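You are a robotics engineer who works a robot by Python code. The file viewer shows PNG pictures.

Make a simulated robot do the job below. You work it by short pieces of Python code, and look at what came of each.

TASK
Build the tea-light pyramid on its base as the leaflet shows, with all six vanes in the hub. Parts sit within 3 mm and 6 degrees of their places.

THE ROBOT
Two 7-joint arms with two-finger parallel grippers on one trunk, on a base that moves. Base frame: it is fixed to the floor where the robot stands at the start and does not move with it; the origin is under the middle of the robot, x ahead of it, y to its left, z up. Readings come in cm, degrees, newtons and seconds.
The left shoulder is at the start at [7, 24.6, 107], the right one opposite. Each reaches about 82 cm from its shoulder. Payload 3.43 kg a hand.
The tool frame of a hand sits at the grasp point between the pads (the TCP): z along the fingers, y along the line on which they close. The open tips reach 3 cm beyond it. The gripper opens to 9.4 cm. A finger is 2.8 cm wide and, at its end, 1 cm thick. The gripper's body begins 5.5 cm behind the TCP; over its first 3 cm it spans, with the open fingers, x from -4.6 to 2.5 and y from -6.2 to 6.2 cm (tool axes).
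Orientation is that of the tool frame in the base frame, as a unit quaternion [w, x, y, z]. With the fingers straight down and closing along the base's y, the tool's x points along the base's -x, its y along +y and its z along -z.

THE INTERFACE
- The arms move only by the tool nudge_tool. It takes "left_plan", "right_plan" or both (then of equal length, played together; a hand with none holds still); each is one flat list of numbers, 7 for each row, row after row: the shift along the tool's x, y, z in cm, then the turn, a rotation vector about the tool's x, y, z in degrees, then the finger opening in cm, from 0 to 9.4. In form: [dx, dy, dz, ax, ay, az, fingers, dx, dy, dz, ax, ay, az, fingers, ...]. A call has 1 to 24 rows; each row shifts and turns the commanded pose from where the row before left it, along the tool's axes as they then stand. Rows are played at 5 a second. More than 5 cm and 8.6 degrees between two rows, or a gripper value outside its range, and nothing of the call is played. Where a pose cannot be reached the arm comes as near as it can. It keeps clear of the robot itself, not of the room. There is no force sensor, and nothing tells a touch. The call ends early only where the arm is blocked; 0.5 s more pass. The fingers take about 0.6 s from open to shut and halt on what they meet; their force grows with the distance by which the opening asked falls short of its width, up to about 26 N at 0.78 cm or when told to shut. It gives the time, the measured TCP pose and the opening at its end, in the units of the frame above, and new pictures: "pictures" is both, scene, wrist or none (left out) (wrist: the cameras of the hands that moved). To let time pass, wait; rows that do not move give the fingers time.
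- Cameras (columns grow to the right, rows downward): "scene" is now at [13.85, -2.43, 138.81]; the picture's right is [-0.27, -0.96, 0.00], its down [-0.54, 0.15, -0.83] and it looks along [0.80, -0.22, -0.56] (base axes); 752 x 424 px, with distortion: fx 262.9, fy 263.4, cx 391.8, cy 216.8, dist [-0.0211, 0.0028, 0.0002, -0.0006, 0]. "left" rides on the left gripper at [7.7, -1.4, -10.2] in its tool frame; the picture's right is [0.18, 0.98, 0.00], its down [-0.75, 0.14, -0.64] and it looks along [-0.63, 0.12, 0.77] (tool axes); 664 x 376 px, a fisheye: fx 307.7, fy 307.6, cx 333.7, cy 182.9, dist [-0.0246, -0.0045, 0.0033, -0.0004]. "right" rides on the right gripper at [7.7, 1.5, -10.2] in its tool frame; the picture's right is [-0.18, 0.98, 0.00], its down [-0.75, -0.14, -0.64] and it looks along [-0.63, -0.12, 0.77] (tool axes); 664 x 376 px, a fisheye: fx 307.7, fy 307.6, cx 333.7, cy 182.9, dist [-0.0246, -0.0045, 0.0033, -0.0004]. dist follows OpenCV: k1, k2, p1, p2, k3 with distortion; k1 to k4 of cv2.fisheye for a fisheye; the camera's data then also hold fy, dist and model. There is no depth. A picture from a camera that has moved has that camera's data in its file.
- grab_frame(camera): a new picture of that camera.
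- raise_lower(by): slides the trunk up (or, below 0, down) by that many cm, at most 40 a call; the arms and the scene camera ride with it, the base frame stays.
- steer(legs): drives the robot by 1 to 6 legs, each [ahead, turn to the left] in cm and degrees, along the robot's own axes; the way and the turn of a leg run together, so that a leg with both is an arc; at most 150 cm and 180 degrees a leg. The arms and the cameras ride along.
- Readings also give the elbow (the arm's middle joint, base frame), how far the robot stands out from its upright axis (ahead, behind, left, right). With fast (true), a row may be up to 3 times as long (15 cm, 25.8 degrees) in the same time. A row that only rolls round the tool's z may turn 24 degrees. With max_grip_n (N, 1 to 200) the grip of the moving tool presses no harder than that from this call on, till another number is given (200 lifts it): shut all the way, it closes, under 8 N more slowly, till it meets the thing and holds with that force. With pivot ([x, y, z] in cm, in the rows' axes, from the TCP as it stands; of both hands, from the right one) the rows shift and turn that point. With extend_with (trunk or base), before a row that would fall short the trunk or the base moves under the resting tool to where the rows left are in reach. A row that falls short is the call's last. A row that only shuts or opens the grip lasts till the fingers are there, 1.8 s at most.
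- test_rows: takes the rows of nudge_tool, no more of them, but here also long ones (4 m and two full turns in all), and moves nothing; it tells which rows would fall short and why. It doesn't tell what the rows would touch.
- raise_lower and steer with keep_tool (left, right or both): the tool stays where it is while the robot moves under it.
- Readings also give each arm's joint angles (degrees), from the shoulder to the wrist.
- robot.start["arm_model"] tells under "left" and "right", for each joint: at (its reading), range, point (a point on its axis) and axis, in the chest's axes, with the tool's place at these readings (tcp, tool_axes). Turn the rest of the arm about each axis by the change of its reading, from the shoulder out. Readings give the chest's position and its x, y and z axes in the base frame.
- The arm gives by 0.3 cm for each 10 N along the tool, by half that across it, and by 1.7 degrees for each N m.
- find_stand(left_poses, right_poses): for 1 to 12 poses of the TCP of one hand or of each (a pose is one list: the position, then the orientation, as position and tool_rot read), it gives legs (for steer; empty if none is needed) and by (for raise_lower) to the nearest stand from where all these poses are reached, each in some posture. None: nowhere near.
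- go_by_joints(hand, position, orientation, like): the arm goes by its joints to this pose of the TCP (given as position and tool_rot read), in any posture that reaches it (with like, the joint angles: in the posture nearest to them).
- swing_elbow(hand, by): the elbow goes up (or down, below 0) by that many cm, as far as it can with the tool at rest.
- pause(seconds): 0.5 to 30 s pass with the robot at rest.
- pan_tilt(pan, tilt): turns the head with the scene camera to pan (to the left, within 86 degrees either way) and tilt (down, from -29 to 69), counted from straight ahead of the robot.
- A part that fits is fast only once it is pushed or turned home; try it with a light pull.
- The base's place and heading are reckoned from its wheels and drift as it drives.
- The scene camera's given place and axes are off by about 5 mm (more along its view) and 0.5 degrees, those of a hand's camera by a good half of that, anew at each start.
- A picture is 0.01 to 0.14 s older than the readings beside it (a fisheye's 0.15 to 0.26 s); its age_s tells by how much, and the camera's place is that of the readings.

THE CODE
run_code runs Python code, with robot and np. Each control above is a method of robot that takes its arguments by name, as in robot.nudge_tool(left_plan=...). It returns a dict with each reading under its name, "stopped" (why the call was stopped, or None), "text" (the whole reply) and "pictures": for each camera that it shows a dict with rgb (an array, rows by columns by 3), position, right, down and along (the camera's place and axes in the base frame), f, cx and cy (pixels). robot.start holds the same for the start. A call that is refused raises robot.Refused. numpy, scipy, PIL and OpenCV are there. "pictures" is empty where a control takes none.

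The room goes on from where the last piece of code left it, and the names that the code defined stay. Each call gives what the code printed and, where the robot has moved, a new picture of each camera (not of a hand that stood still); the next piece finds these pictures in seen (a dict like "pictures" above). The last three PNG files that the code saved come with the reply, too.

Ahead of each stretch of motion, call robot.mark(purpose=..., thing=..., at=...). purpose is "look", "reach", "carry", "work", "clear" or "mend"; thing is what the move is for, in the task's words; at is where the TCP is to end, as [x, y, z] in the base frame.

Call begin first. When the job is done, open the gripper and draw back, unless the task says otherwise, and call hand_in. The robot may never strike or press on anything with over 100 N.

Request:
begin()

```text
The code runs in /workdir/runs/start0.
clock: 0.0
left_position: [54.78, 20.1, 111.31]
left_tool_rot: [0.0, 0.0, 1.0, 0.0]
left_width: 9.39
left_joint angles: [144.0, 24.8, 43.8, 74.6, -5.0, -110.4, 65.4]
left_elbow: [24.81, 34.95, 127.69]
right_position: [39.26, -16.01, 107.94]
right_tool_rot: [0.001, -0.001, 1.0, 0.001]
right_width: 9.4
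right_joint angles: [163.0, 36.9, 43.7, 114.9, -9.1, -97.3, 79.2]
right_elbow: [16.17, -40.6, 129.71]
trunk travel left (down, up): [-65.0, 19.0]
robot x, y, heading: [0.25, 0.15, -0.1]
stands out: [60.5, 27.2, 42.9, 48.1]
chest position: [-0.09, 0.06, 107.04]
chest axes: [[1.0, 0.0, -0.0001], [0.0, 1.0, 0.0], [0.0001, 0.0, 1.0]]
head pan, tilt: [-15.4, 33.9]
at 0 s; pictures: scene, right, left
```

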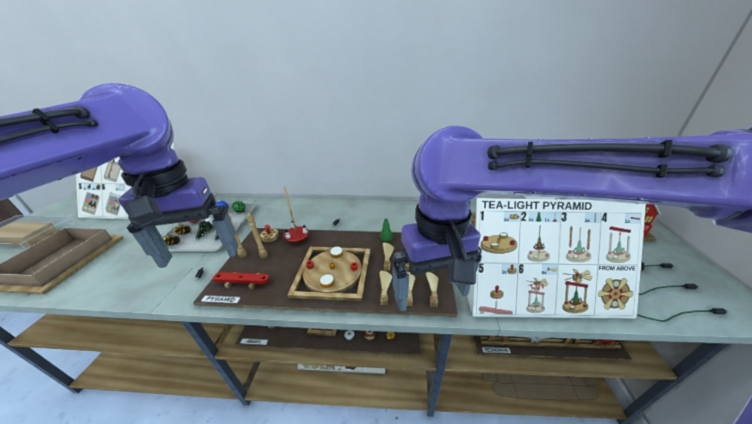

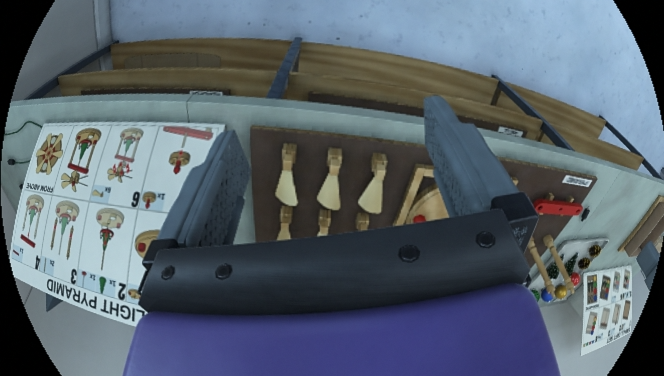

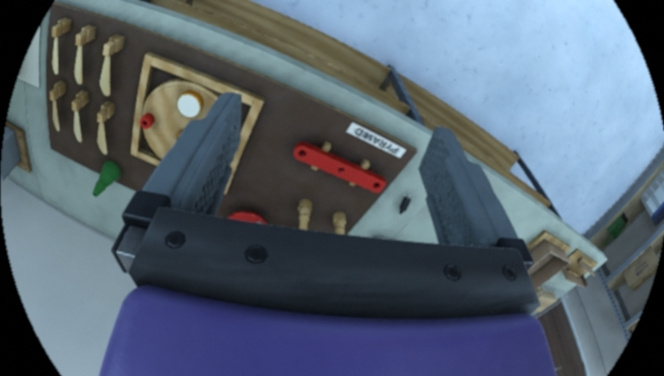

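```python
import cv2, os, json
from PIL import Image
print(robot.start.keys())
for k,v in robot.start.items():
    if k not in('pictures','text'): print(k,v)
P=robot.start['pictures']
for c in P:
    print(c,{k:(v if k!='rgb' else v.shape) for k,v in P[c].items()})
def crop(p,x0,y0,x1,y1,s,name):
    im=p['rgb'] if isinstance(p,dict) else p
    im=cv2.resize(np.ascontiguousarray(im[y0:y1,x0:x1]),None,fx=s,fy=s,interpolation=cv2.INTER_CUBIC)
    Image.fromarray(im).save(name)
crop(P['scene'],465,190,655,325,7,'a.png')
crop(P['scene'],185,175,465,325,5,'b.png')
print(os.listdir('.'))
```

```text
dict_keys(['stopped', 'text', 'clock', 'left_position', 'left_tool_rot', 'left_width', 'left_joint angles', 'left_elbow', 'right_position', 'right_tool_rot', 'right_width', 'right_joint angles', 'right_elbow', 'trunk travel left (down, up)', 'robot x, y, heading', 'stands out', 'chest position', 'chest axes', 'head pan, tilt', 'pictures', 'arm_model'])
stopped None
clock 0.0
left_position [54.78, 20.1, 111.31]
left_tool_rot [0.0, 0.0, 1.0, 0.0]
left_width 9.39
left_joint angles [144.0, 24.8, 43.8, 74.6, -5.0, -110.4, 65.4]
left_elbow [24.81, 34.95, 127.69]
right_position [39.26, -16.01, 107.94]
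right_tool_rot [0.001, -0.001, 1.0, 0.001]
right_width 9.4
right_joint angles [163.0, 36.9, 43.7, 114.9, -9.1, -97.3, 79.2]
right_elbow [16.17, -40.6, 129.71]
trunk travel left (down, up) [-65.0, 19.0]
robot x, y, heading [0.25, 0.15, -0.1]
stands out [60.5, 27.2, 42.9, 48.1]
chest position [-0.09, 0.06, 107.04]
chest axes [[1.0, 0.0, -0.0001], [0.0, 1.0, 0.0], [0.0001, 0.0, 1.0]]
head pan, tilt [-15.4, 33.9]
arm_model {'left': {'at': [143.96, 24.82, 43.76, 74.63, -5.01, -110.35, 65.36], 'range': [[-66.0, 170.0], [-23.0, 147.0], [-147.0, 147.0], [2.0, 144.0], [-164.0, 164.0], [-164.0, 164.0], [-172.0, 172.0]], 'point': [[6.99, 17.71, 0.01], [6.99, 24.63, 0.01], [11.62, 28.28, 6.38], [24.68, 34.92, 20.69], [34.92, 31.33, 23.06], [54.7, 20.09, 23.32], [54.7, 20.09, 17.82]], 'axis': [[0.0, -1.0, 0.0], [-0.8086, 0.0, 0.5883], [-0.5339, -0.4198, -0.7339], [0.3809, 0.6555, -0.6521], [-0.8694, 0.4941, -0.0112], [-0.7872, -0.3615, 0.4996], [-0.0007, -0.0001, 1.0]], 'slides': [False, False, False, False, False, False, False], 'tcp': [54.71, 20.09, 4.32], 'tool_axes': [[-1.0, -0.0005, -0.0007], [-0.0005, 1.0, 0.0], [0.0007, 0.0001, -1.0]]}, 'right': {'at': [162.98, 36.92, 43.67, 114.86, -9.08, -97.29, 79.2], 'range': [[-66.0, 170.0], [-23.0, 147.0], [-147.0, 147.0], [2.0, 144.0], [-164.0, 164.0], [-164.0, 164.0], [-172.0, 172.0]], 'point': [[6.99, -17.71, 0.01], [6.99, -24.63, 0.01], [9.02, -29.85, 6.65], [16.17, -40.38, 22.69], [24.65, -33.25, 23.34], [39.2, -16.11, 19.85], [39.2, -16.11, 14.35]], 'axis': [[0.0, -1.0, 0.0], [0.9563, 0.0, -0.2925], [0.2339, -0.6007, 0.7645], [-0.5332, 0.5783, 0.6175], [0.6393, 0.7534, -0.1535], [0.8514, -0.1604, -0.4994], [0.0011, 0.001, -1.0]], 'slides': [False, False, False, False, False, False, False], 'tcp': [39.22, -16.09, 0.85], 'tool_axes':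 [[-1.0, -0.0016, -0.0011], [-0.0016, 1.0, 0.001], [0.0011, 0.001, -1.0]]}}
scene {'position': array([ 13.85,  -2.43, 138.81]), 'right': array([-0.2657, -0.9641,  0.    ]), 'down': array([-0.5381,  0.1483, -0.8298]), 'along': array([ 0.7999, -0.2205, -0.5581]), 'f': 262.9, 'cx': 391.8, 'cy': 216.8, 'fy': 263.4, 'dist': array([-0.0211,  0.0028,  0.0002, -0.0006,  0.    ]), 'model': 'radial', 'age_s': 0.037, 'rgb': (424, 752, 3)}
right {'position': array([ 31.6 , -14.66, 118.  ]), 'right': array([0.1817, 0.9834, 0.0011]), 'down': array([ 0.7528, -0.1397,  0.6433]), 'along': array([ 0.6328, -0.116 , -0.7656]), 'f': 307.7, 'cx': 333.7, 'cy': 182.9, 'fy': 307.6, 'dist': array([-0.0246, -0.0045,  0.0033, -0.0004]), 'model': 'fisheye', 'age_s': 0.209, 'rgb': (376, 664, 3)}
left {'position': array([ 46.92,  18.72, 121.49]), 'right': array([-1.847e-01,  9.828e-01,  6.000e-04]), 'down': array([0.7528, 0.1411, 0.6429]), 'along': array([ 0.6317,  0.1192, -0.766 ]), 'f': 307.7, 'cx': 333.7, 'cy': 182.9, 'fy': 307.6, 'dist': array([-0.0246, -0.0045,  0.0033, -0.0004]), 'model': 'fisheye', 'age_s': 0.18, 'rgb': (376, 664, 3)}
['now.json', '.link', '.new', 'a.png', '.mark', '.shown', 'printed.txt', 'pics', 'b.png']
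at 0 s; pictures: a.png, b.png
```

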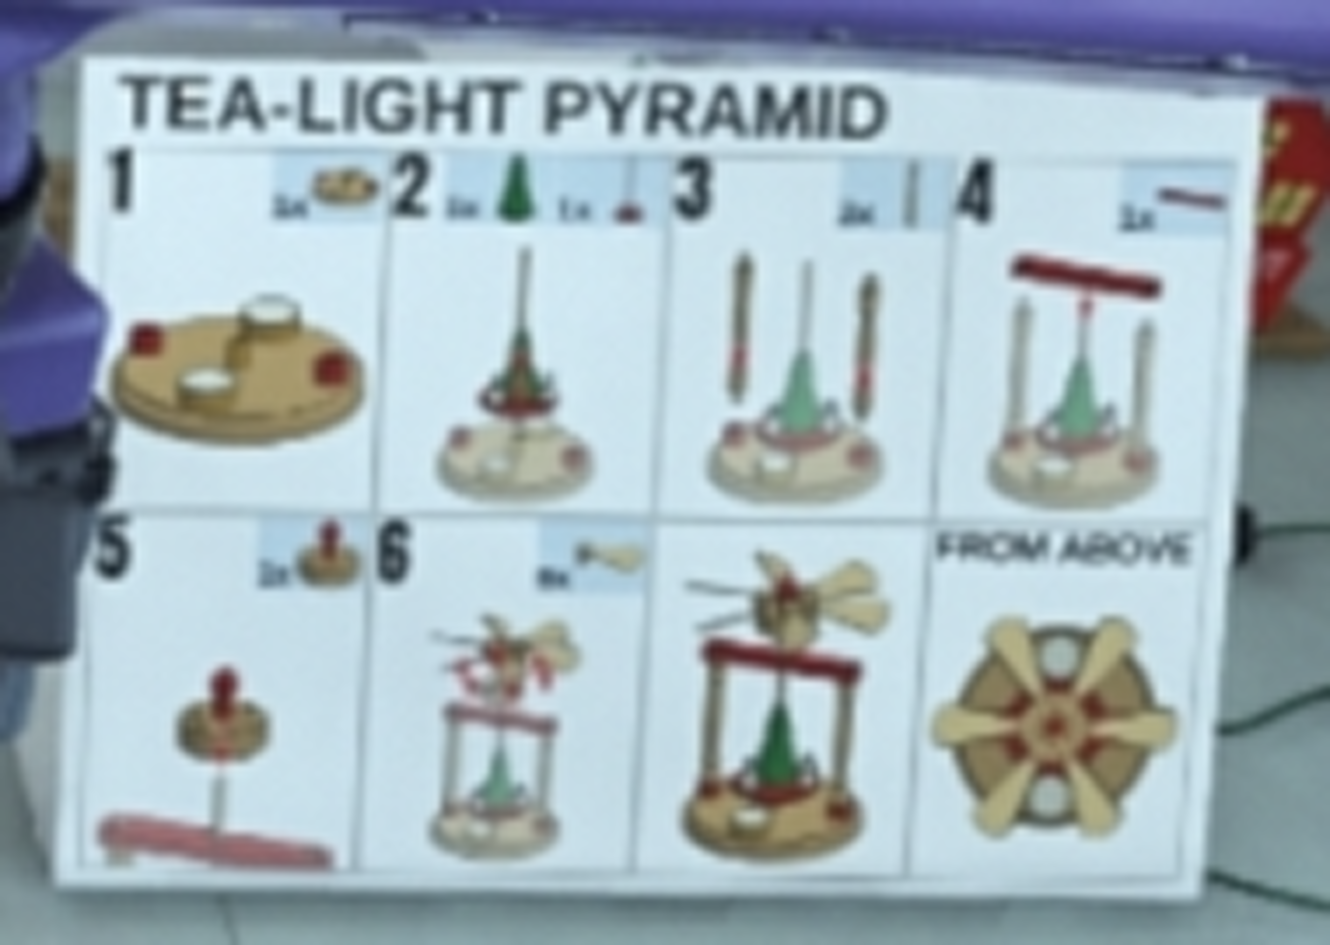

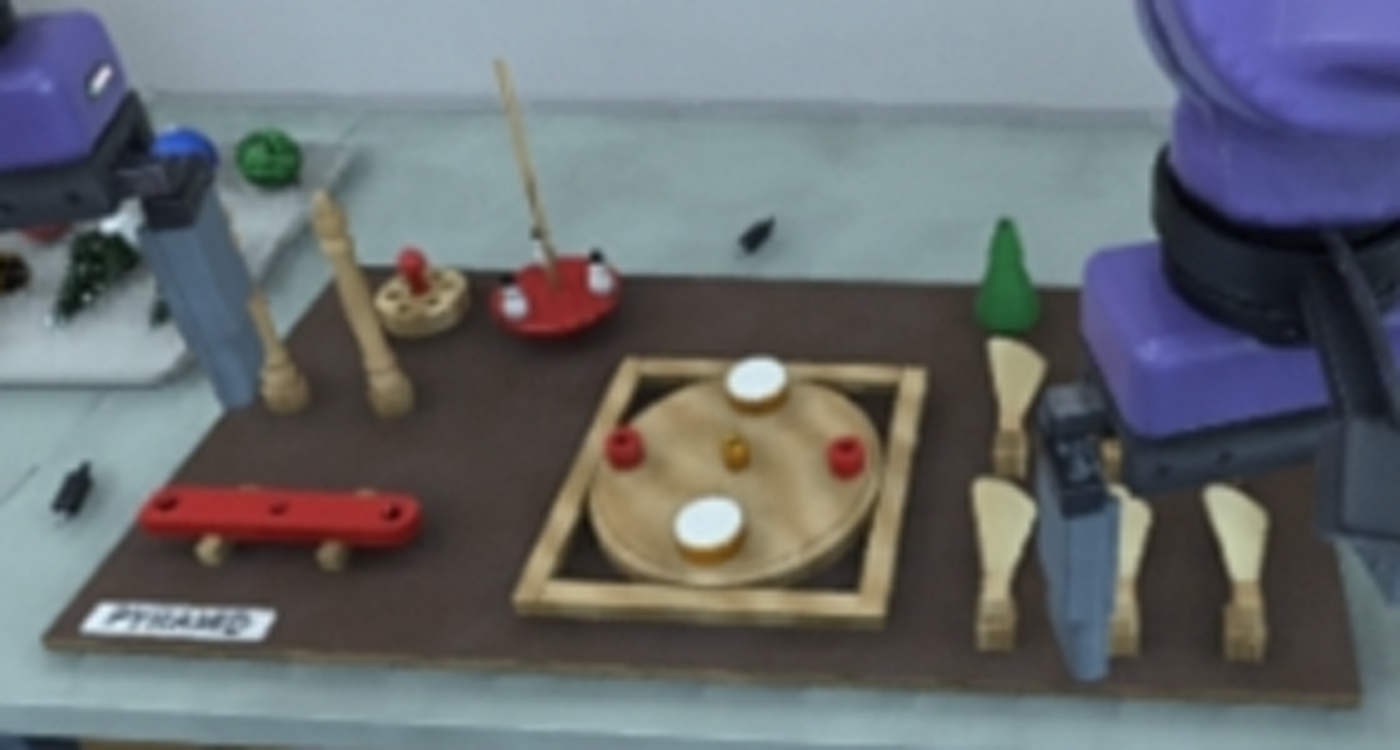

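```python
import time
def grab(cam,n=6):
    ims=[]
    for i in range(n):
        r=robot.grab_frame(camera=cam)
        p=r['pictures'][cam]; ims.append(p['rgb'].astype(np.float32))
    p=dict(p); p['rgb']=np.clip(np.mean(ims,0)+.5,0,255).astype(np.uint8); p['stack']=ims
    return p
t=time.time()
S0=grab('scene',8);L0=grab('left',8);R0=grab('right',8)
print(time.time()-t)
print(np.std(S0['stack'],0).mean(),np.std(L0['stack'],0).mean(),np.std(R0['stack'],0).mean())
r=robot.grab_frame(camera='scene');print(r['text'])
def crop(p,x0,y0,x1,y1,s,name,rot=False,sharp=0):
    im=p['rgb'] if isinstance(p,dict) else p
    im=cv2.resize(np.ascontiguousarray(im[y0:y1,x0:x1]),None,fx=s,fy=s,interpolation=cv2.INTER_LANCZOS4)
    if sharp:
        b=cv2.GaussianBlur(im,(0,0),s*1.0); im=cv2.addWeighted(im,1+sharp,b,-sharp,0)
    if rot: im=im[::-1,::-1]
    Image.fromarray(np.ascontiguousarray(im)).save(name)
crop(R0,0,110,230,320,5,'a.png',rot=True,sharp=.7)
crop(R0,240,120,480,250,6,'b.png',sharp=.7)
crop(L0,30,0,430,240,4,'c.png',sharp=.7)
```

```text
12.22968864440918
0.6991051 4.2334867 4.3461657
taken
at 0 s; pictures: a.png, b.png, c.png
```

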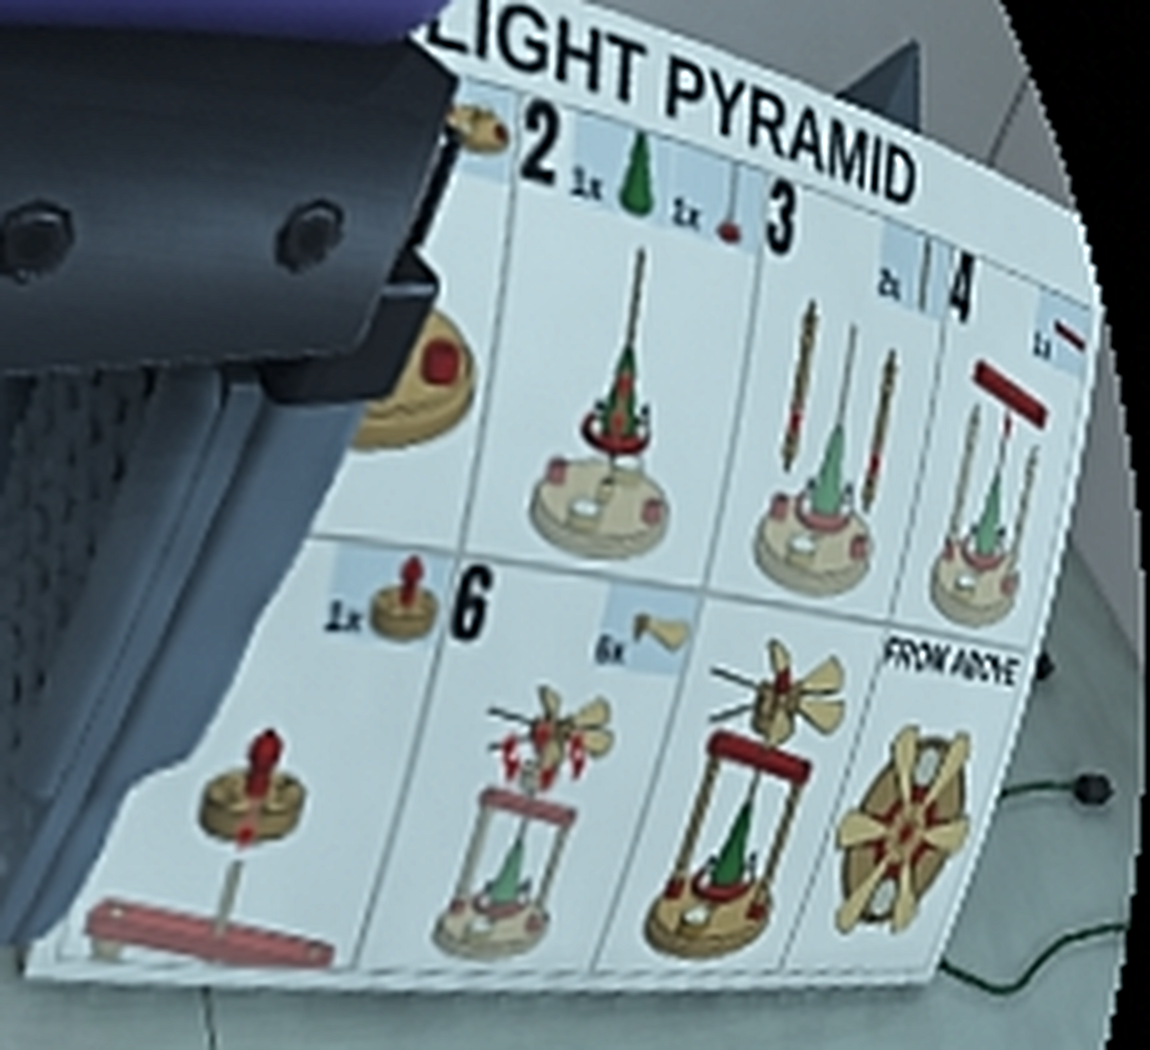

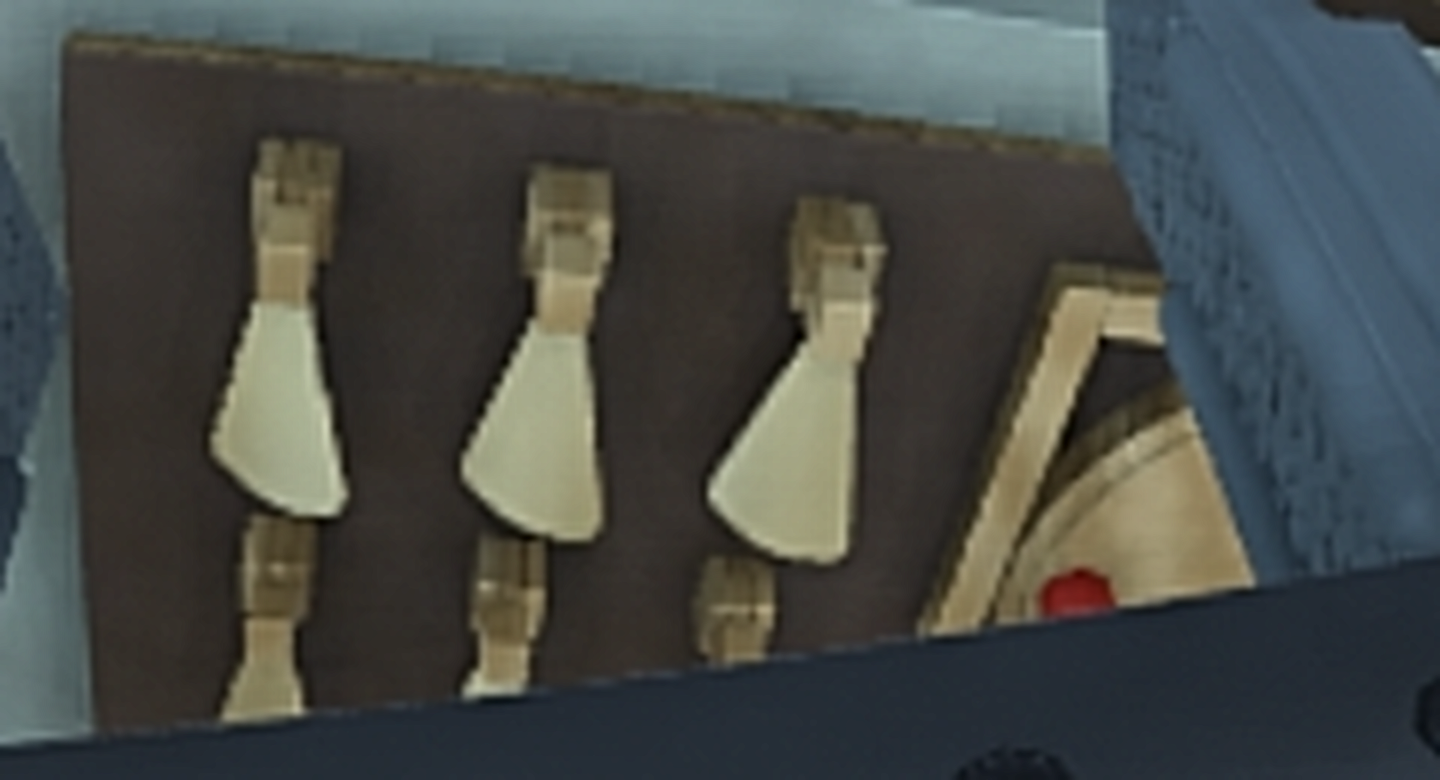

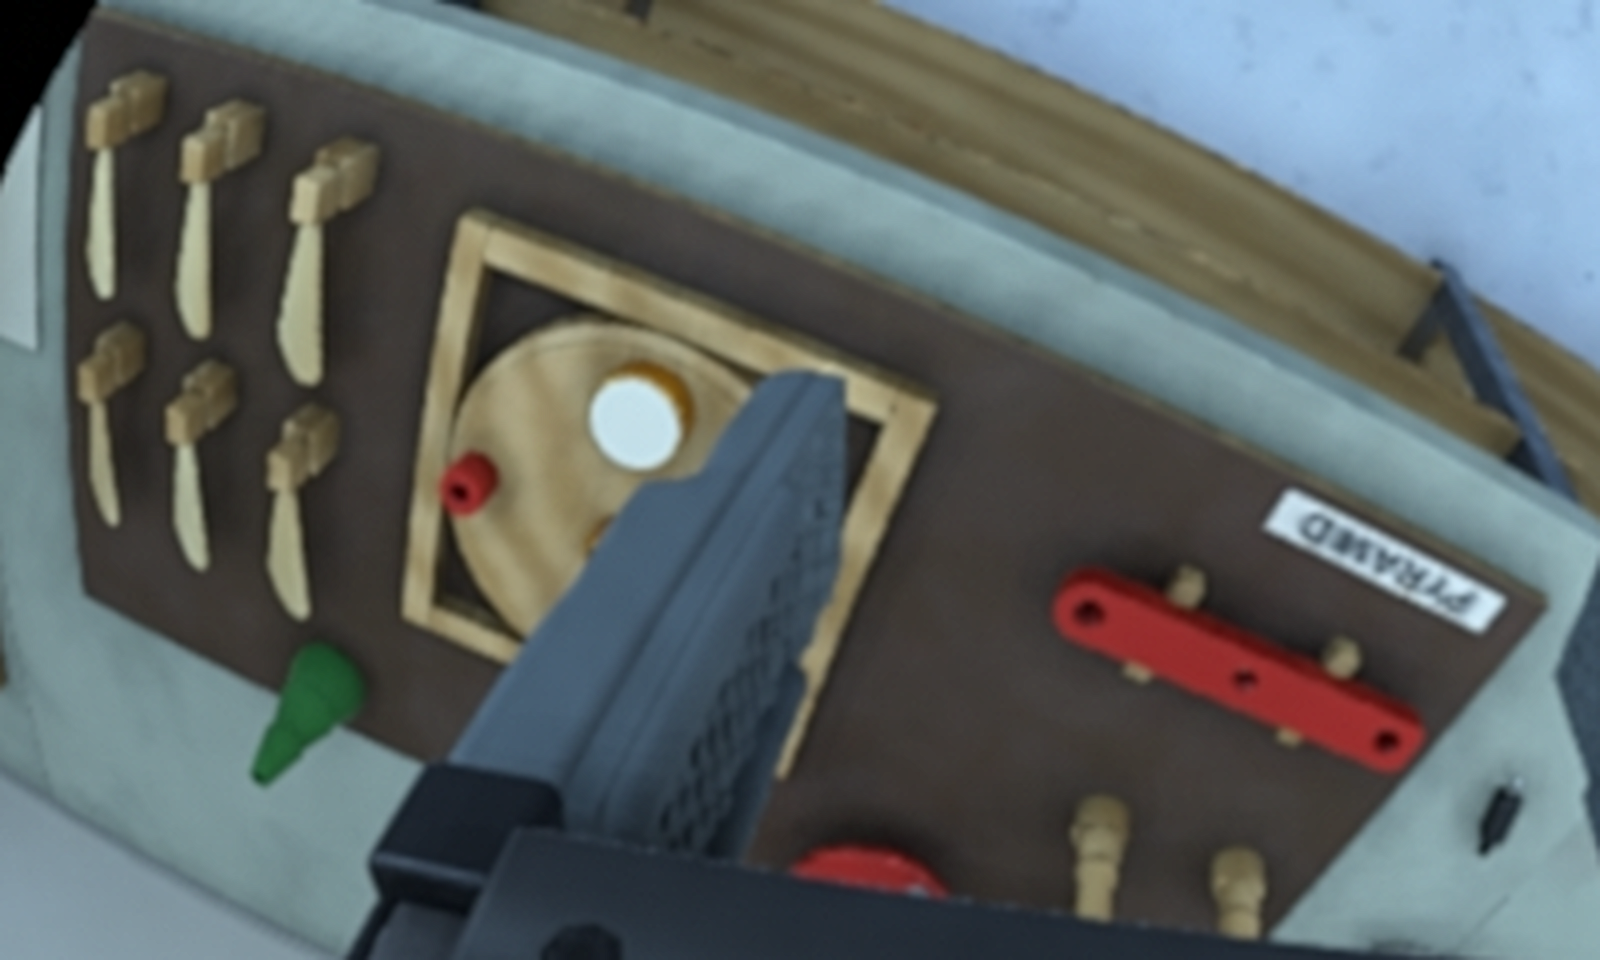

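```python
from scipy.spatial.transform import Rotation as Rot
from scipy.optimize import least_squares
np.set_printoptions(precision=2,suppress=True,linewidth=160)
def camR(p):
    M=np.array([p['right'],p['down'],p['along']],float).T
    u,s,vt=np.linalg.svd(M); return u@vt
def Kof(p): return np.array([[p['f'],0,p['cx']],[0,p['fy'],p['cy']],[0,0,1.]])
def ray(p,uv):
    uv=np.array(uv,float).reshape(-1,1,2)
    if p['model']=='fisheye':
        x=(uv[:,0,0]-p['cx'])/p['f']; y=(uv[:,0,1]-p['cy'])/p['fy']
        td=np.hypot(x,y); th=td.copy(); k=p['dist']
        for i in range(20):
            th=td/(1+k[0]*th**2+k[1]*th**4+k[2]*th**6+k[3]*th**8)
        s=np.sin(th)/np.maximum(td,1e-9)
        d=np.c_[x*s,y*s,np.cos(th)]
    else:
        n=cv2.undistortPoints(uv,Kof(p),np.array(p['dist'])).reshape(-1,2)
        d=np.c_[n,np.ones(len(n))]; d/=np.linalg.norm(d,axis=1)[:,None]
    d=d@camR(p).T
    return d[0] if len(d)==1 else d
def proj(p,X):
    X=np.array(X,float); one=X.ndim==1
    c=(X.reshape(-1,3)-p['position'])@camR(p)
    k=p['dist']
    if p['model']=='fisheye':
        r=np.hypot(c[:,0],c[:,1]); th=np.arctan2(r,c[:,2])
        td=th*(1+k[0]*th**2+k[1]*th**4+k[2]*th**6+k[3]*th**8)
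        x=c[:,0]*td/np.maximum(r,1e-9); y=c[:,1]*td/np.maximum(r,1e-9)
    else:
        a=c[:,0]/c[:,2];b=c[:,1]/c[:,2];r2=a*a+b*b
        g=1+k[0]*r2+k[1]*r2**2+k[4]*r2**3
        x=a*g+2*k[2]*a*b+k[3]*(r2+2*a*a); y=b*g+k[2]*(r2+2*b*b)+2*k[3]*a*b
    o=np.c_[x*p['f']+p['cx'],y*p['fy']+p['cy']]
    return o[0] if one else o
def onz(p,uv,z):
    d=ray(p,uv); o=np.array(p['position'])
    if d.ndim==1: return o+d*(z-o[2])/d[2]
    return o+d*((z-o[2])/d[:,2])[:,None]
def tri(obs):
    A=np.zeros((3,3));b=np.zeros(3)
    for p,uv in obs:
        d=ray(p,uv);M=np.eye(3)-np.outer(d,d);A+=M;b+=M@p['position']
    X=np.linalg.solve(A,b)
    X=least_squares(lambda X:np.concatenate([proj(p,X)-uv for p,uv in obs]),X).x
    return X,np.concatenate([proj(p,X)-uv for p,uv in obs])
def cp(x0,y0,s): return lambda X,Y: np.array([x0+(X+.5)/s-.5,y0+(Y+.5)/s-.5])
s=cp(185,175,5); l=cp(30,0,4); rr=cp(240,120,6)
for n,a,b in [('sockR',(847,445),(459,491)),('tea',(709,522),(635,421)),('bL',(166,501),(1386,740)),('bM',(279,509),(1245,679)),('bR',(394,512),(1089,612)),('tree',(1006,220),(260,776)),('matNL',(47,637),(1545,600)),('frNL',(515,597),(937,408)),('frNR',(885,610),(460,222)),('matNR',(1360,693),(92,14))]:
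    print(n,*tri([(S0,s(*a)),(L0,l(*b))]))
print('R',*tri([(S0,s(885,610)),(R0,rr(1063,289)),(L0,l(460,222))]))
print('R',*tri([(S0,s(1360,693)),(R0,rr(65,45)),(L0,l(92,14))]))
crop(S0,185,175,335,265,9,'a.png',sharp=.7)
crop(S0,280,215,465,320,8,'b.png',sharp=.7)
crop(R0,470,170,620,320,7,'c.png',sharp=.7)
```

```text
sockR [70.71 -6.64 84.65] [-0.08  0.33 -0.11  0.15]
tea [67.07  1.53 84.44] [-0.03  0.08 -0.03  0.03]
bL [76.95 31.27 84.06] [-0.43  0.47 -0.37  0.21]
bM [75.5  25.23 83.33] [-0.17  0.24 -0.14  0.11]
bR [73.4  18.83 83.41] [-0.21  0.38 -0.18  0.17]
tree [ 84.93 -19.92  88.67] [-0.01  0.47 -0.12  0.24]
matNL [70.52 36.34 81.81] [-0.82  0.39 -0.69  0.16]
frNL [66.5  12.28 82.07] [-0.37  0.64 -0.32  0.28]
frNR [60.5  -6.92 82.09] [-0.09  0.22 -0.09  0.1 ]
matNR [ 50.08 -29.76  80.44] [-0.06  0.18 -0.09  0.09]
R [60.71 -7.14 81.83] [ 0.68  0.1   0.55 -0.79 -0.34  0.8 ]
R [ 50.21 -30.11  80.25] [ 0.85 -0.09  0.66 -0.71 -0.46  0.79]
at 0 s; pictures: a.png, b.png, c.png
```

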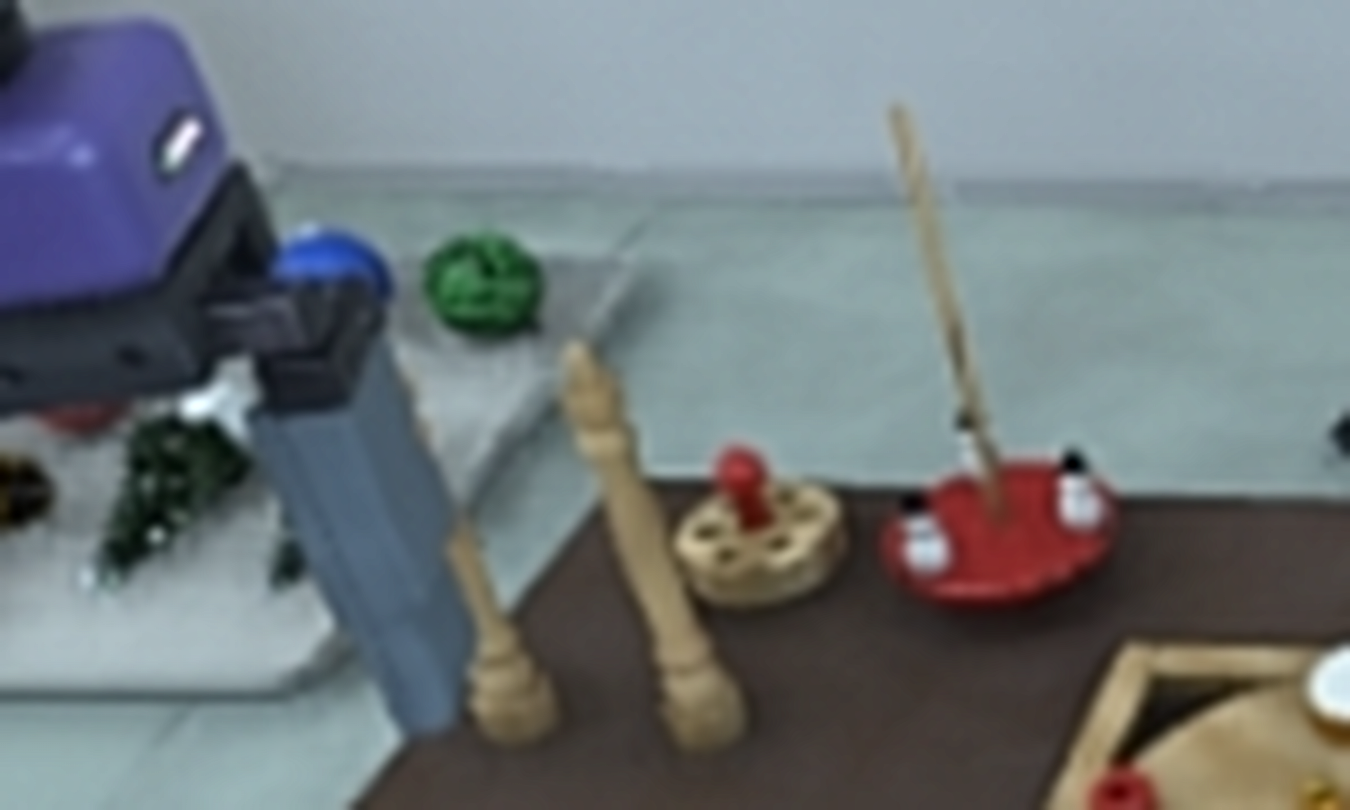

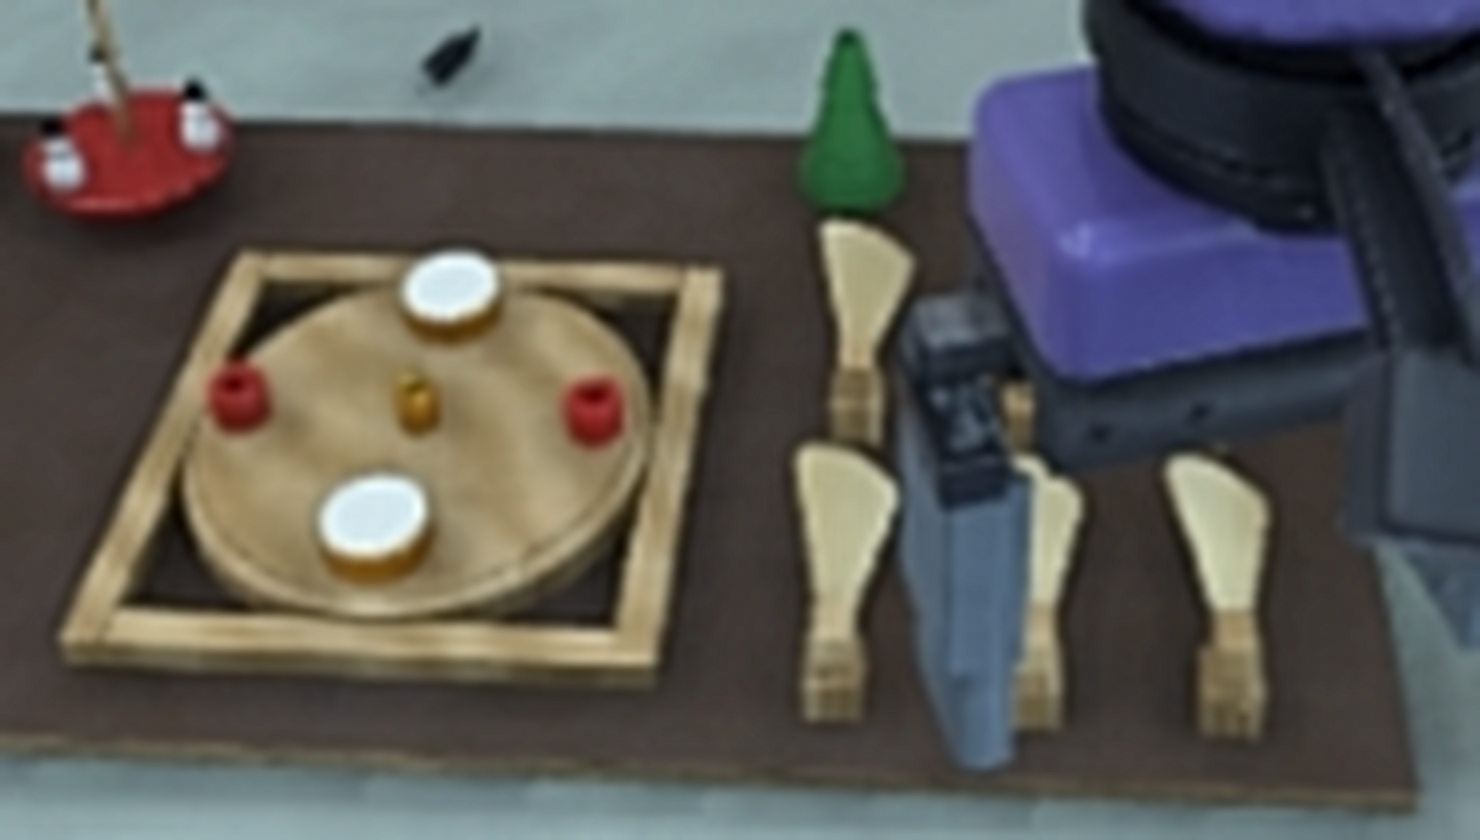

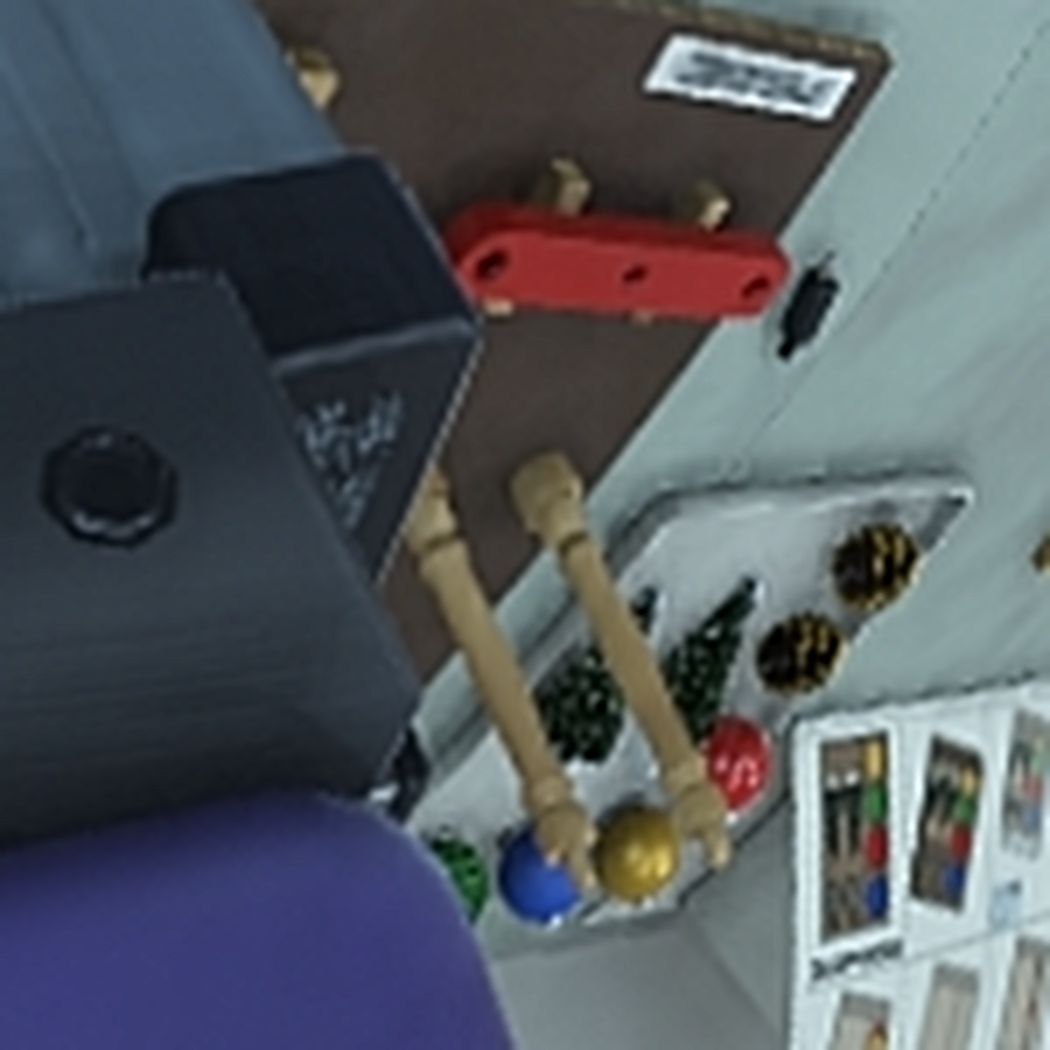

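```python
sa=cp(185,175,9); sb=cp(280,215,8); rc=cp(470,170,7)
def height(p,uv,xy):
    r=least_squares(lambda z:proj(p,[xy[0],xy[1],z[0]])-uv,[90.]);return r.x[0],r.fun
zm=80.7
pts={}
pts['pilR']=onz(S0,sa(703,722),zm+.5); print('pilR',pts['pilR'],height(S0,sa(577,345),pts['pilR']))
print(tri([(S0,sa(577,347)),(R0,rc(587,885))]))
pts['pilL']=onz(S0,sa(515,715),zm+.5); print(pts['pilL'])
pts['hub']=onz(S0,sa(760,528),zm+2); print('hub',pts['hub'],height(S0,sa(740,450),pts['hub']))
pts['shaft']=onz(S0,sa(1000,525),zm+2.5); print('shaft',pts['shaft'],height(S0,sa(897,105),pts['shaft']))
pts['tree']=onz(S0,sb(853,178),zm+.5);print(pts['tree'],height(S0,sb(848,36),pts['tree']))
pts['center']=onz(S0,sb(414,385),84.4)
pts['sL']=onz(S0,sb(235,380),84.4);pts['sR']=onz(S0,sb(595,392),84.4)
pts['v1']=onz(S0,sb(835,705),zm);pts['v3']=onz(S0,sb(1232,722),zm);pts['v4']=onz(S0,sb(858,432),zm)
pts['beam']=np.array([75.5,25.2,83.3])
pts['leafL']=onz(S0,(473,316),80.2);pts['leafR']=onz(S0,(636,318),80.2)
pts['edge1']=onz(S0,(200,318),80.2);pts['edge2']=onz(S0,(600,338),80.2)
print('leaftop',tri([(S0,(476.5,198)),(R0,(165,335))]))
a=np.radians(-17.2);F=np.array([np.cos(a),np.sin(a),0]);U=np.array([-np.sin(a),np.cos(a),0])
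for k,v in pts.items(): print(k,v,'ahead %.1f left %.1f'%(v@F,v@U))
print(robot.start['text'])
```

```text
pilR [86.31 21.06 81.2 ] (np.float64(97.25421722391934), array([-1.12,  0.41]))
(array([87.89, 21.26, 96.37]), array([ 0.01, -0.03,  0.  , -0.02]))
[88.51 27.74 81.2 ]
hub [95.79 19.72 82.7 ] (np.float64(86.36021320405692), array([-0.55,  0.18]))
shaft [92.79 10.53 83.2 ] (np.float64(101.30198410057606), array([-0.42,  0.11]))
[ 84.77 -19.92  81.2 ] (np.float64(88.77863296309285), array([ 0.36, -0.01]))
leaftop (array([ 56.27, -36.13, 108.96]), array([11.1 ,  4.97,  5.38,  2.49]))
pilR [86.31 21.06 81.2 ] ahead 76.2 left 45.6
pilL [88.51 27.74 81.2 ] ahead 76.3 left 52.7
hub [95.79 19.72 82.7 ] ahead 85.7 left 47.2
shaft [92.79 10.53 83.2 ] ahead 85.5 left 37.5
tree [ 84.77 -19.92  81.2 ] ahead 86.9 left 6.0
center [73.25 -0.3  84.4 ] ahead 70.1 left 21.4
sL [75.26  6.07 84.4 ] ahead 70.1 left 28.1
sR [71.12 -6.69 84.4 ] ahead 69.9 left 14.6
v1 [ 58.14 -12.47  80.7 ] ahead 59.2 left 5.3
v3 [ 53.97 -24.98  80.7 ] ahead 58.9 left -7.9
v4 [ 70.18 -16.37  80.7 ] ahead 71.9 left 5.1
beam [75.5 25.2 83.3] ahead 64.7 left 46.4
leafL [ 48.37 -33.6   80.2 ] ahead 56.1 left -17.8
leafR [ 36.21 -73.88  80.2 ] ahead 56.4 left -59.9
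edge1 [66.21 34.09 80.2 ] ahead 53.2 left 52.1
edge2 [ 34.53 -59.92  80.2 ] ahead 50.7 left -47.0
clock: 0.0
left_position: [54.78, 20.1, 111.31]
left_tool_rot: [0.0, 0.0, 1.0, 0.0]
left_width: 9.39
left_joint angles: [144.0, 24.8, 43.8, 74.6, -5.0, -110.4, 65.4]
left_elbow: [24.81, 34.95, 127.69]
right_position: [39.26, -16.01, 107.94]
right_tool_rot: [0.001, -0.001, 1.0, 0.001]
right_width: 9.4
right_joint angles: [163.0, 36.9, 43.7, 114.9, -9.1, -97.3, 79.2]
right_elbow: [16.17, -40.6, 129.71]
trunk travel left (down, up): [-65.0, 19.0]
robot x, y, heading: [0.25, 0.15, -0.1]
stands out: [60.5, 27.2, 42.9, 48.1]
chest position: [-0.09, 0.06, 107.04]
chest axes: [[1.0, 0.0, -0.0001], [0.0, 1.0, 0.0], [0.0001, 0.0, 1.0]]
head pan, tilt: [-15.4, 33.9]
at 0 s; pictures: none, as the robot has not moved
```

```python
VIEWS={'S0':S0,'L0':L0,'R0':R0}
for k in VIEWS: VIEWS[k].pop('stack',None); VIEWS[k]['st']={a:b for a,b in robot.start.items() if a not in('pictures','arm_model')}
robot.mark(purpose='look',thing='bench and pyramid kit',at=robot.start['left_position'])
r=robot.pan_tilt(pan=0,tilt=52); print(r['text'])
ST={a:b for a,b in r.items() if a!='pictures'}
def snap(name,cam,n=6):
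    p=grab(cam,n); p.pop('stack'); p['st']=ST; p['cam']=cam; VIEWS[name]=p; return p
S0['cam']='scene';L0['cam']='left';R0['cam']='right'
S1=snap('S1','scene',3)
```

```text
clock: 1.2
left_position: [54.78, 20.1, 111.31]
left_tool_rot: [0.0, 0.0, 1.0, 0.0]
left_width: 9.39
left_joint angles: [144.0, 24.8, 43.8, 74.6, -5.0, -110.4, 65.4]
left_elbow: [24.81, 34.95, 127.69]
right_position: [39.26, -16.02, 107.94]
right_tool_rot: [0.001, -0.001, 1.0, 0.001]
right_width: 9.4
right_joint angles: [163.0, 36.9, 43.7, 114.9, -9.1, -97.3, 79.2]
right_elbow: [16.17, -40.6, 129.71]
trunk travel left (down, up): [-65.0, 19.0]
robot x, y, heading: [0.25, 0.15, -0.1]
stands out: [60.5, 27.2, 42.9, 48.1]
chest position: [-0.08, 0.06, 107.04]
chest axes: [[1.0, 0.0, -0.0001], [0.0, 1.0, 0.0], [0.0001, 0.0, 1.0]]
head pan, tilt: [0.1, 52.0]
at 1 s; pictures: scene
```

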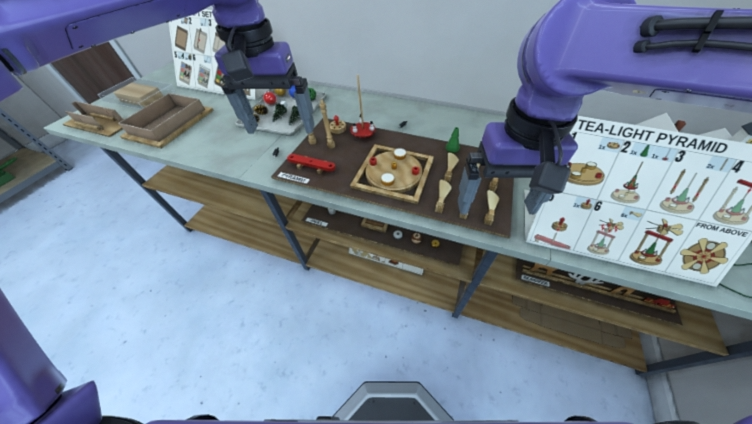

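```python
print(S1['position'],S1['along'])
for z in (10,20,30,40): print(z,onz(S1,(392,381),z),onz(S1,(333,415),z),onz(S1,(200,417),z))
for uv in [(307,269),(455,317),(186,229)]:
    X=onz(S1,uv,0);print(X,X@F,X@U)
AM=robot.start['arm_model']
def fk(h,q,full=False):
    m=AM[h];R=np.eye(3);t=np.zeros(3);P=[]
    for i in range(7):
        a=np.array(m['axis'][i]);a=a/np.linalg.norm(a);p=np.array(m['point'][i])
        P.append(R@p+t)
        Ri=Rot.from_rotvec(a*np.radians(q[i]-m['at'][i])).as_matrix()
        t=t+R@(p-Ri@p);R=R@Ri
    pos=R@np.array(m['tcp'])+t;Rt=R@np.array(m['tool_axes']).T
    return (pos,Rt,P) if full else (pos,Rt)
def ik(h,pos,R,q0,w=0.002):
    rg=np.array(AM[h]['range']);q0=np.clip(q0,rg[:,0]+1,rg[:,1]-1)
    def f(q):
        p,Rt=fk(h,q);return np.r_[p-pos,Rot.from_matrix(Rt@R.T).as_rotvec()*30,w*(q-q0)]
    r=least_squares(f,q0,bounds=(rg[:,0],rg[:,1]));return r.x,np.linalg.norm(r.fun[:6])
def q2R(q): return Rot.from_quat([q[1],q[2],q[3],q[0]]).as_matrix()
def R2q(R):
    q=Rot.from_matrix(R).as_quat();return [float(q[3]),float(q[0]),float(q[1]),float(q[2])]
RD=np.diag([-1.,1,-1])
def ori(yaw,tilt=0):
    # yaw: heading of the hand (camera behind it); tilt: fingers lean forward from straight down
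    return Rot.from_euler('z',yaw,degrees=True).as_matrix()@Rot.from_euler('y',-tilt,degrees=True).as_matrix()@RD
print(ori(0,50))
for ah,le in [(18,21),(20,21),(22,21),(20,17)]:
    print('stand',ah,le)
    for n,h,p,R in [('shaft','left',(85.5,37.5,99),ori(0)),('hub','left',(86,47,87),ori(0)),('pil','left',(77,53,95),ori(0)),('beam','left',(64.7,46.4,84),ori(0)),('top','left',(70,21.4,110),ori(0)),('tree','right',(87,6,86),ori(30,50)),('treetop','right',(70,21.4,111),ori(45,50)),('vane','right',(60,-8,86),ori(0))]+[('v%d'%y,'right',(70,21.4,110),ori(y)) for y in(-180,-120,-60,0,60,120,180)]:
        q,e=ik(h,np.array(p)-[ah,le,107],R,np.array(AM[h]['at']))
        print('  ',n,q.round(0),round(e,2))
```

```text
[ 12.75   0.01 136.11] [ 0.62  0.   -0.79]
10 [25.63 -0.07 10.  ] [14.23 22.69 10.  ] [13.06 74.11 10.  ]
20 [24.61 -0.07 20.  ] [14.11 20.89 20.  ] [13.04 68.23 20.  ]
30 [23.59 -0.06 30.  ] [13.99 19.09 30.  ] [13.01 62.36 30.  ]
40 [22.57 -0.05 40.  ] [13.88 17.29 40.  ] [12.99 56.48 40.  ]
[81.22 48.44  0.  ] 63.261930326707535 70.2954633807716
[ 54.56 -32.05   0.  ] 61.59933224486536 -14.48011671216804
[108.88 131.97   0.  ] 64.9872172313697 158.26975730038828
[[-0.64  0.    0.77]
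 [ 0.    1.    0.  ]
 [-0.77  0.   -0.64]]
stand 18 21
   shaft [ 111.    3.   44.   27.   -6. -111.   52.] 0.0
   hub [104.  15.  41.  37. -17. -91.  38.] 0.0
   pil [129.  37.  38.  76. -27. -91.  46.] 0.0
   beam [132.  46.  33. 112. -51. -70.  65.] 0.0
   top [ 140.    1.   51.   66.    3. -106.   78.] 0.0
   tree [120.  21.  26.  85. -66.   1.  20.] 0.0
   treetop [142.  33.  61. 109. -62. -40.  40.] 0.0
   vane [145.  59.  25. 123. -54. -77.  67.] 0.0
   v-180 [ 112.    8.   96.   64.  -22. -136.  -69.] 0.0
   v-120 [ 155.  -23.   14.   65.   45. -101.  172.] 0.3
   v-60 [ 145.   -5.   41.   64.   13. -103.  131.] 0.0
   v0 [ 139.    0.   52.   64.    3. -107.   79.] 0.0
   v60 [ 132.    4.   64.   64.   -7. -113.   28.] 0.0
   v120 [ 124.    7.   77.   64.  -15. -121.  -23.] 0.0
   v180 [ 112.    8.   96.   64.  -22. -136.  -69.] 0.0
stand 20 21
   shaft [ 118.    9.   44.   44.  -10. -103.   54.] 0.0
   hub [109.  20.  40.  50. -22. -86.  40.] 0.0
   pil [132.  41.  37.  82. -29. -90.  49.] 0.0
   beam [134.  49.  32. 117. -54. -70.  68.] 0.0
   top [ 143.    3.   52.   72.    2. -103.   79.] 0.0
   tree [125.  17.  20.  90. -56.   7.  12.] 0.0
   treetop [144.  34.  61. 113. -63. -41.  44.] 0.0
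   vane [148.  63.  22. 127. -56. -79.  70.] 0.0
   v-180 [ 112.   10.   98.   71.  -21. -137.  -64.] 0.0
   v-120 [159. -23.  16.  71.  45. -99. 172.] 0.0
   v-60 [ 148.   -4.   41.   71.   13. -100.  131.] 0.0
   v0 [ 142.    2.   53.   71.    2. -104.   80.] 0.0
   v60 [ 134.    7.   65.   71.   -7. -111.   30.] 0.0
   v120 [ 125.   10.   78.   71.  -15. -120.  -20.] 0.0
   v180 [ 112.   10.   98.   71.  -21. -137.  -64.] 0.0
stand 22 21
   shaft [122.  13.  44.  55. -12. -99.  56.] 0.0
   hub [113.  23.  40.  60. -25. -83.  43.] 0.0
   pil [135.  44.  37.  88. -31. -90.  51.] 0.0
   beam [136.  53.  31. 121. -56. -72.  71.] 0.0
   top [ 146.    5.   52.   77.    2. -101.   80.] 0.0
   tree [128.  15.  16.  96. -51.  12.   8.] 0.0
   treetop [146.  36.  61. 117. -65. -41.  48.] 0.0
   vane [152.  67.  20. 131. -58. -82.  73.] 0.0
   v-180 [ 111.   12.   99.   76.  -20. -138.  -59.] 0.0
   v-120 [163. -21.  19.  76.  43. -97. 172.] 0.0
   v-60 [152.  -3.  42.  76.  13. -97. 131.] 0.0
   v0 [ 145.    4.   53.   76.    2. -102.   81.] 0.0
   v60 [ 136.    9.   66.   76.   -8. -109.   32.] 0.0
   v120 [ 126.   12.   79.   76.  -15. -119.  -17.] 0.0
   v180 [ 111.   12.   99.   76.  -20. -138.  -59.] 0.0
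stand 20 17
   shaft [ 119.   14.   43.   47.  -12. -102.   51.] 0.0
   hub [109.  23.  40.  49. -22. -87.  37.] 0.0
   pil [132.  44.  36.  80. -30. -92.  45.] 0.0
   beam [136.  57.  30. 116. -55. -74.  64.] 0.0
   top [ 145.    9.   50.   78.   -0. -102.   77.] 0.0
   tree [125.   8.  18.  89. -50.  10.  14.] 0.0
   treetop [144.  27.  62. 109. -64. -39.  49.] 0.0
   vane [144.  54.  27. 128. -54. -73.  73.] 0.0
   v-180 [ 114.    3.   95.   63.  -21. -134.  -66.] 0.0
   v-120 [158. -23.  20.  70.  43. -95. 172.] 2.11
   v-60 [ 145.  -10.   43.   63.   15. -103.  135.] 0.0
   v0 [ 140.   -5.   54.   63.    5. -106.   83.] 0.0
   v60 [ 133.   -1.   65.   63.   -5. -112.   31.] 0.0
   v120 [ 125.    2.   78.   63.  -14. -120.  -19.] 0.0
   v180 [ 114.    3.   95.   63.  -21. -134.  -66.] 0.0
at 1 s; pictures: none, as the robot has not moved
```

```python
def endpose(legs):
    x=y=h=0
    for a,t in legs:
        t=np.radians(t)
        c=a if abs(t)<1e-6 else 2*a/t*np.sin(t/2)
        x+=c*np.cos(h+t/2);y+=c*np.sin(h+t/2);h+=t
    return np.array([x,y,np.degrees(h)])
tg=20*F+21*U
sol=least_squares(lambda v:endpose([[4,v[0]],[v[1],0],[7,-17.2-v[0]]])[:2]-tg[:2],[35,18]).x
legs=[[4,round(sol[0],1)],[round(sol[1],1),0],[7,round(-17.2-sol[0],1)]];print(legs,endpose(legs))
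robot.mark(purpose='reach',thing='shaft with turntable',at=[83.6,17.2,111.3])
r=robot.steer(legs=[[float(a),float(b)] for a,b in legs]);print(r['text'])
ST={a:b for a,b in r.items() if a!='pictures'}
S2=snap('S2','scene',4);L2=snap('L2','left',8);R2=snap('R2','right',8)
```

```text
[[4, np.float64(37.9)], [np.float64(19.0), 0], [7, np.float64(-55.1)]] [ 25.33  14.16 -17.2 ]
clock: 7.4
left_position: [83.89, 18.02, 111.25]
left_tool_rot: [0.0, 0.143, 0.99, 0.0]
left_width: 9.39
left_joint angles: [144.1, 24.8, 43.6, 74.7, -4.9, -110.3, 65.2]
left_elbow: [59.15, 40.92, 127.61]
right_position: [58.85, -12.32, 107.87]
right_tool_rot: [0.001, 0.143, 0.99, 0.001]
right_width: 9.4
right_joint angles: [163.0, 36.8, 43.6, 114.7, -8.9, -97.3, 79.1]
right_elbow: [29.6, -28.81, 129.34]
trunk travel left (down, up): [-65.0, 19.0]
robot x, y, heading: [25.9, 14.61, -16.5]
stands out: [60.5, 27.2, 42.8, 48.0]
chest position: [25.67, 14.33, 106.97]
chest axes: [[0.9586, -0.2848, 0.0], [0.2848, 0.9586, 0.0003], [-0.0001, -0.0003, 1.0]]
head pan, tilt: [0.1, 52.0]
at 7 s; pictures: scene, right, left
```

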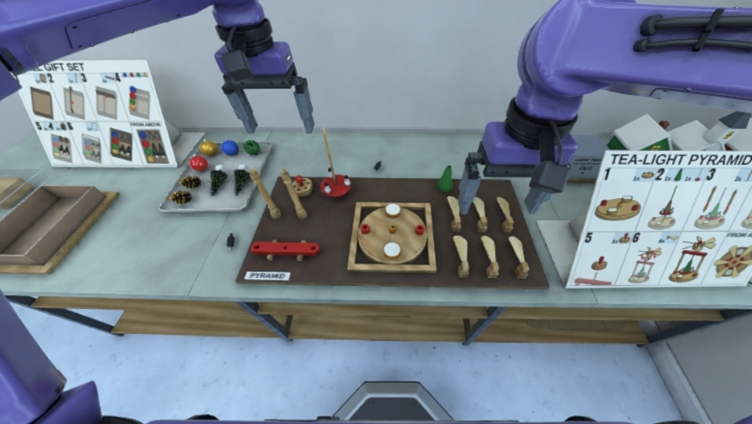

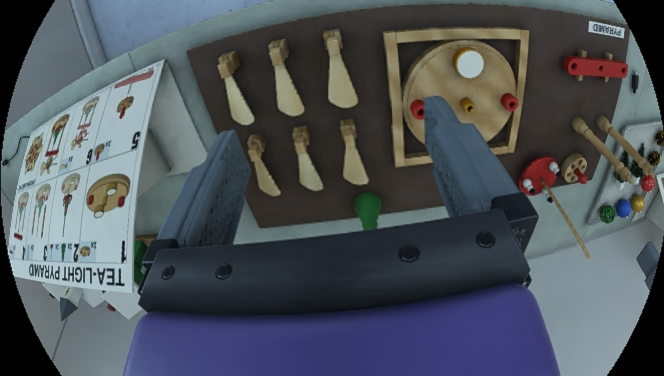

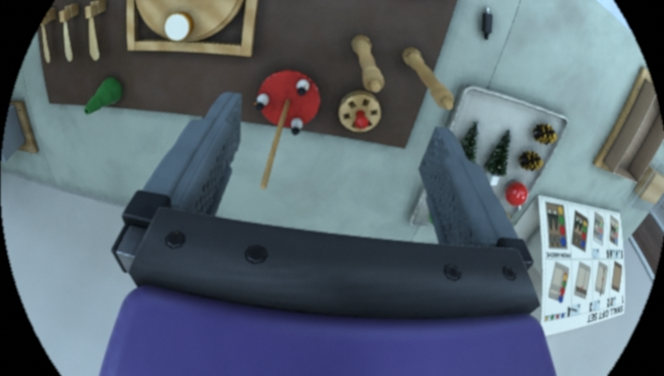

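```python
crop(S2,230,120,430,290,7,'a.png',sharp=.7)
crop(L2,240,20,470,200,6,'b.png',sharp=.7)
crop(R2,480,0,664,270,5,'c.png',sharp=.5)
for k,v in VIEWS.items():
    if v['cam']!='scene':
        h=v['cam'];R=q2R(v['st'][h+'_tool_rot']);print(k,R.T@(v['position']-np.array(v['st'][h+'_position'])),Rot.from_matrix(R.T@camR(v)).as_rotvec(degrees=True))
```

```text
L0 [  7.86  -1.38 -10.18] [-33.33 -27.6   75.9 ]
R0 [  7.64   1.39 -10.07] [-28.92 -34.94  95.99]
L2 [  7.83  -1.36 -10.12] [-33.3  -27.68  76.06]
R2 [  7.78   1.39 -10.21] [-28.89 -34.86  96.11]
at 7 s; pictures: a.png, b.png, c.png
```

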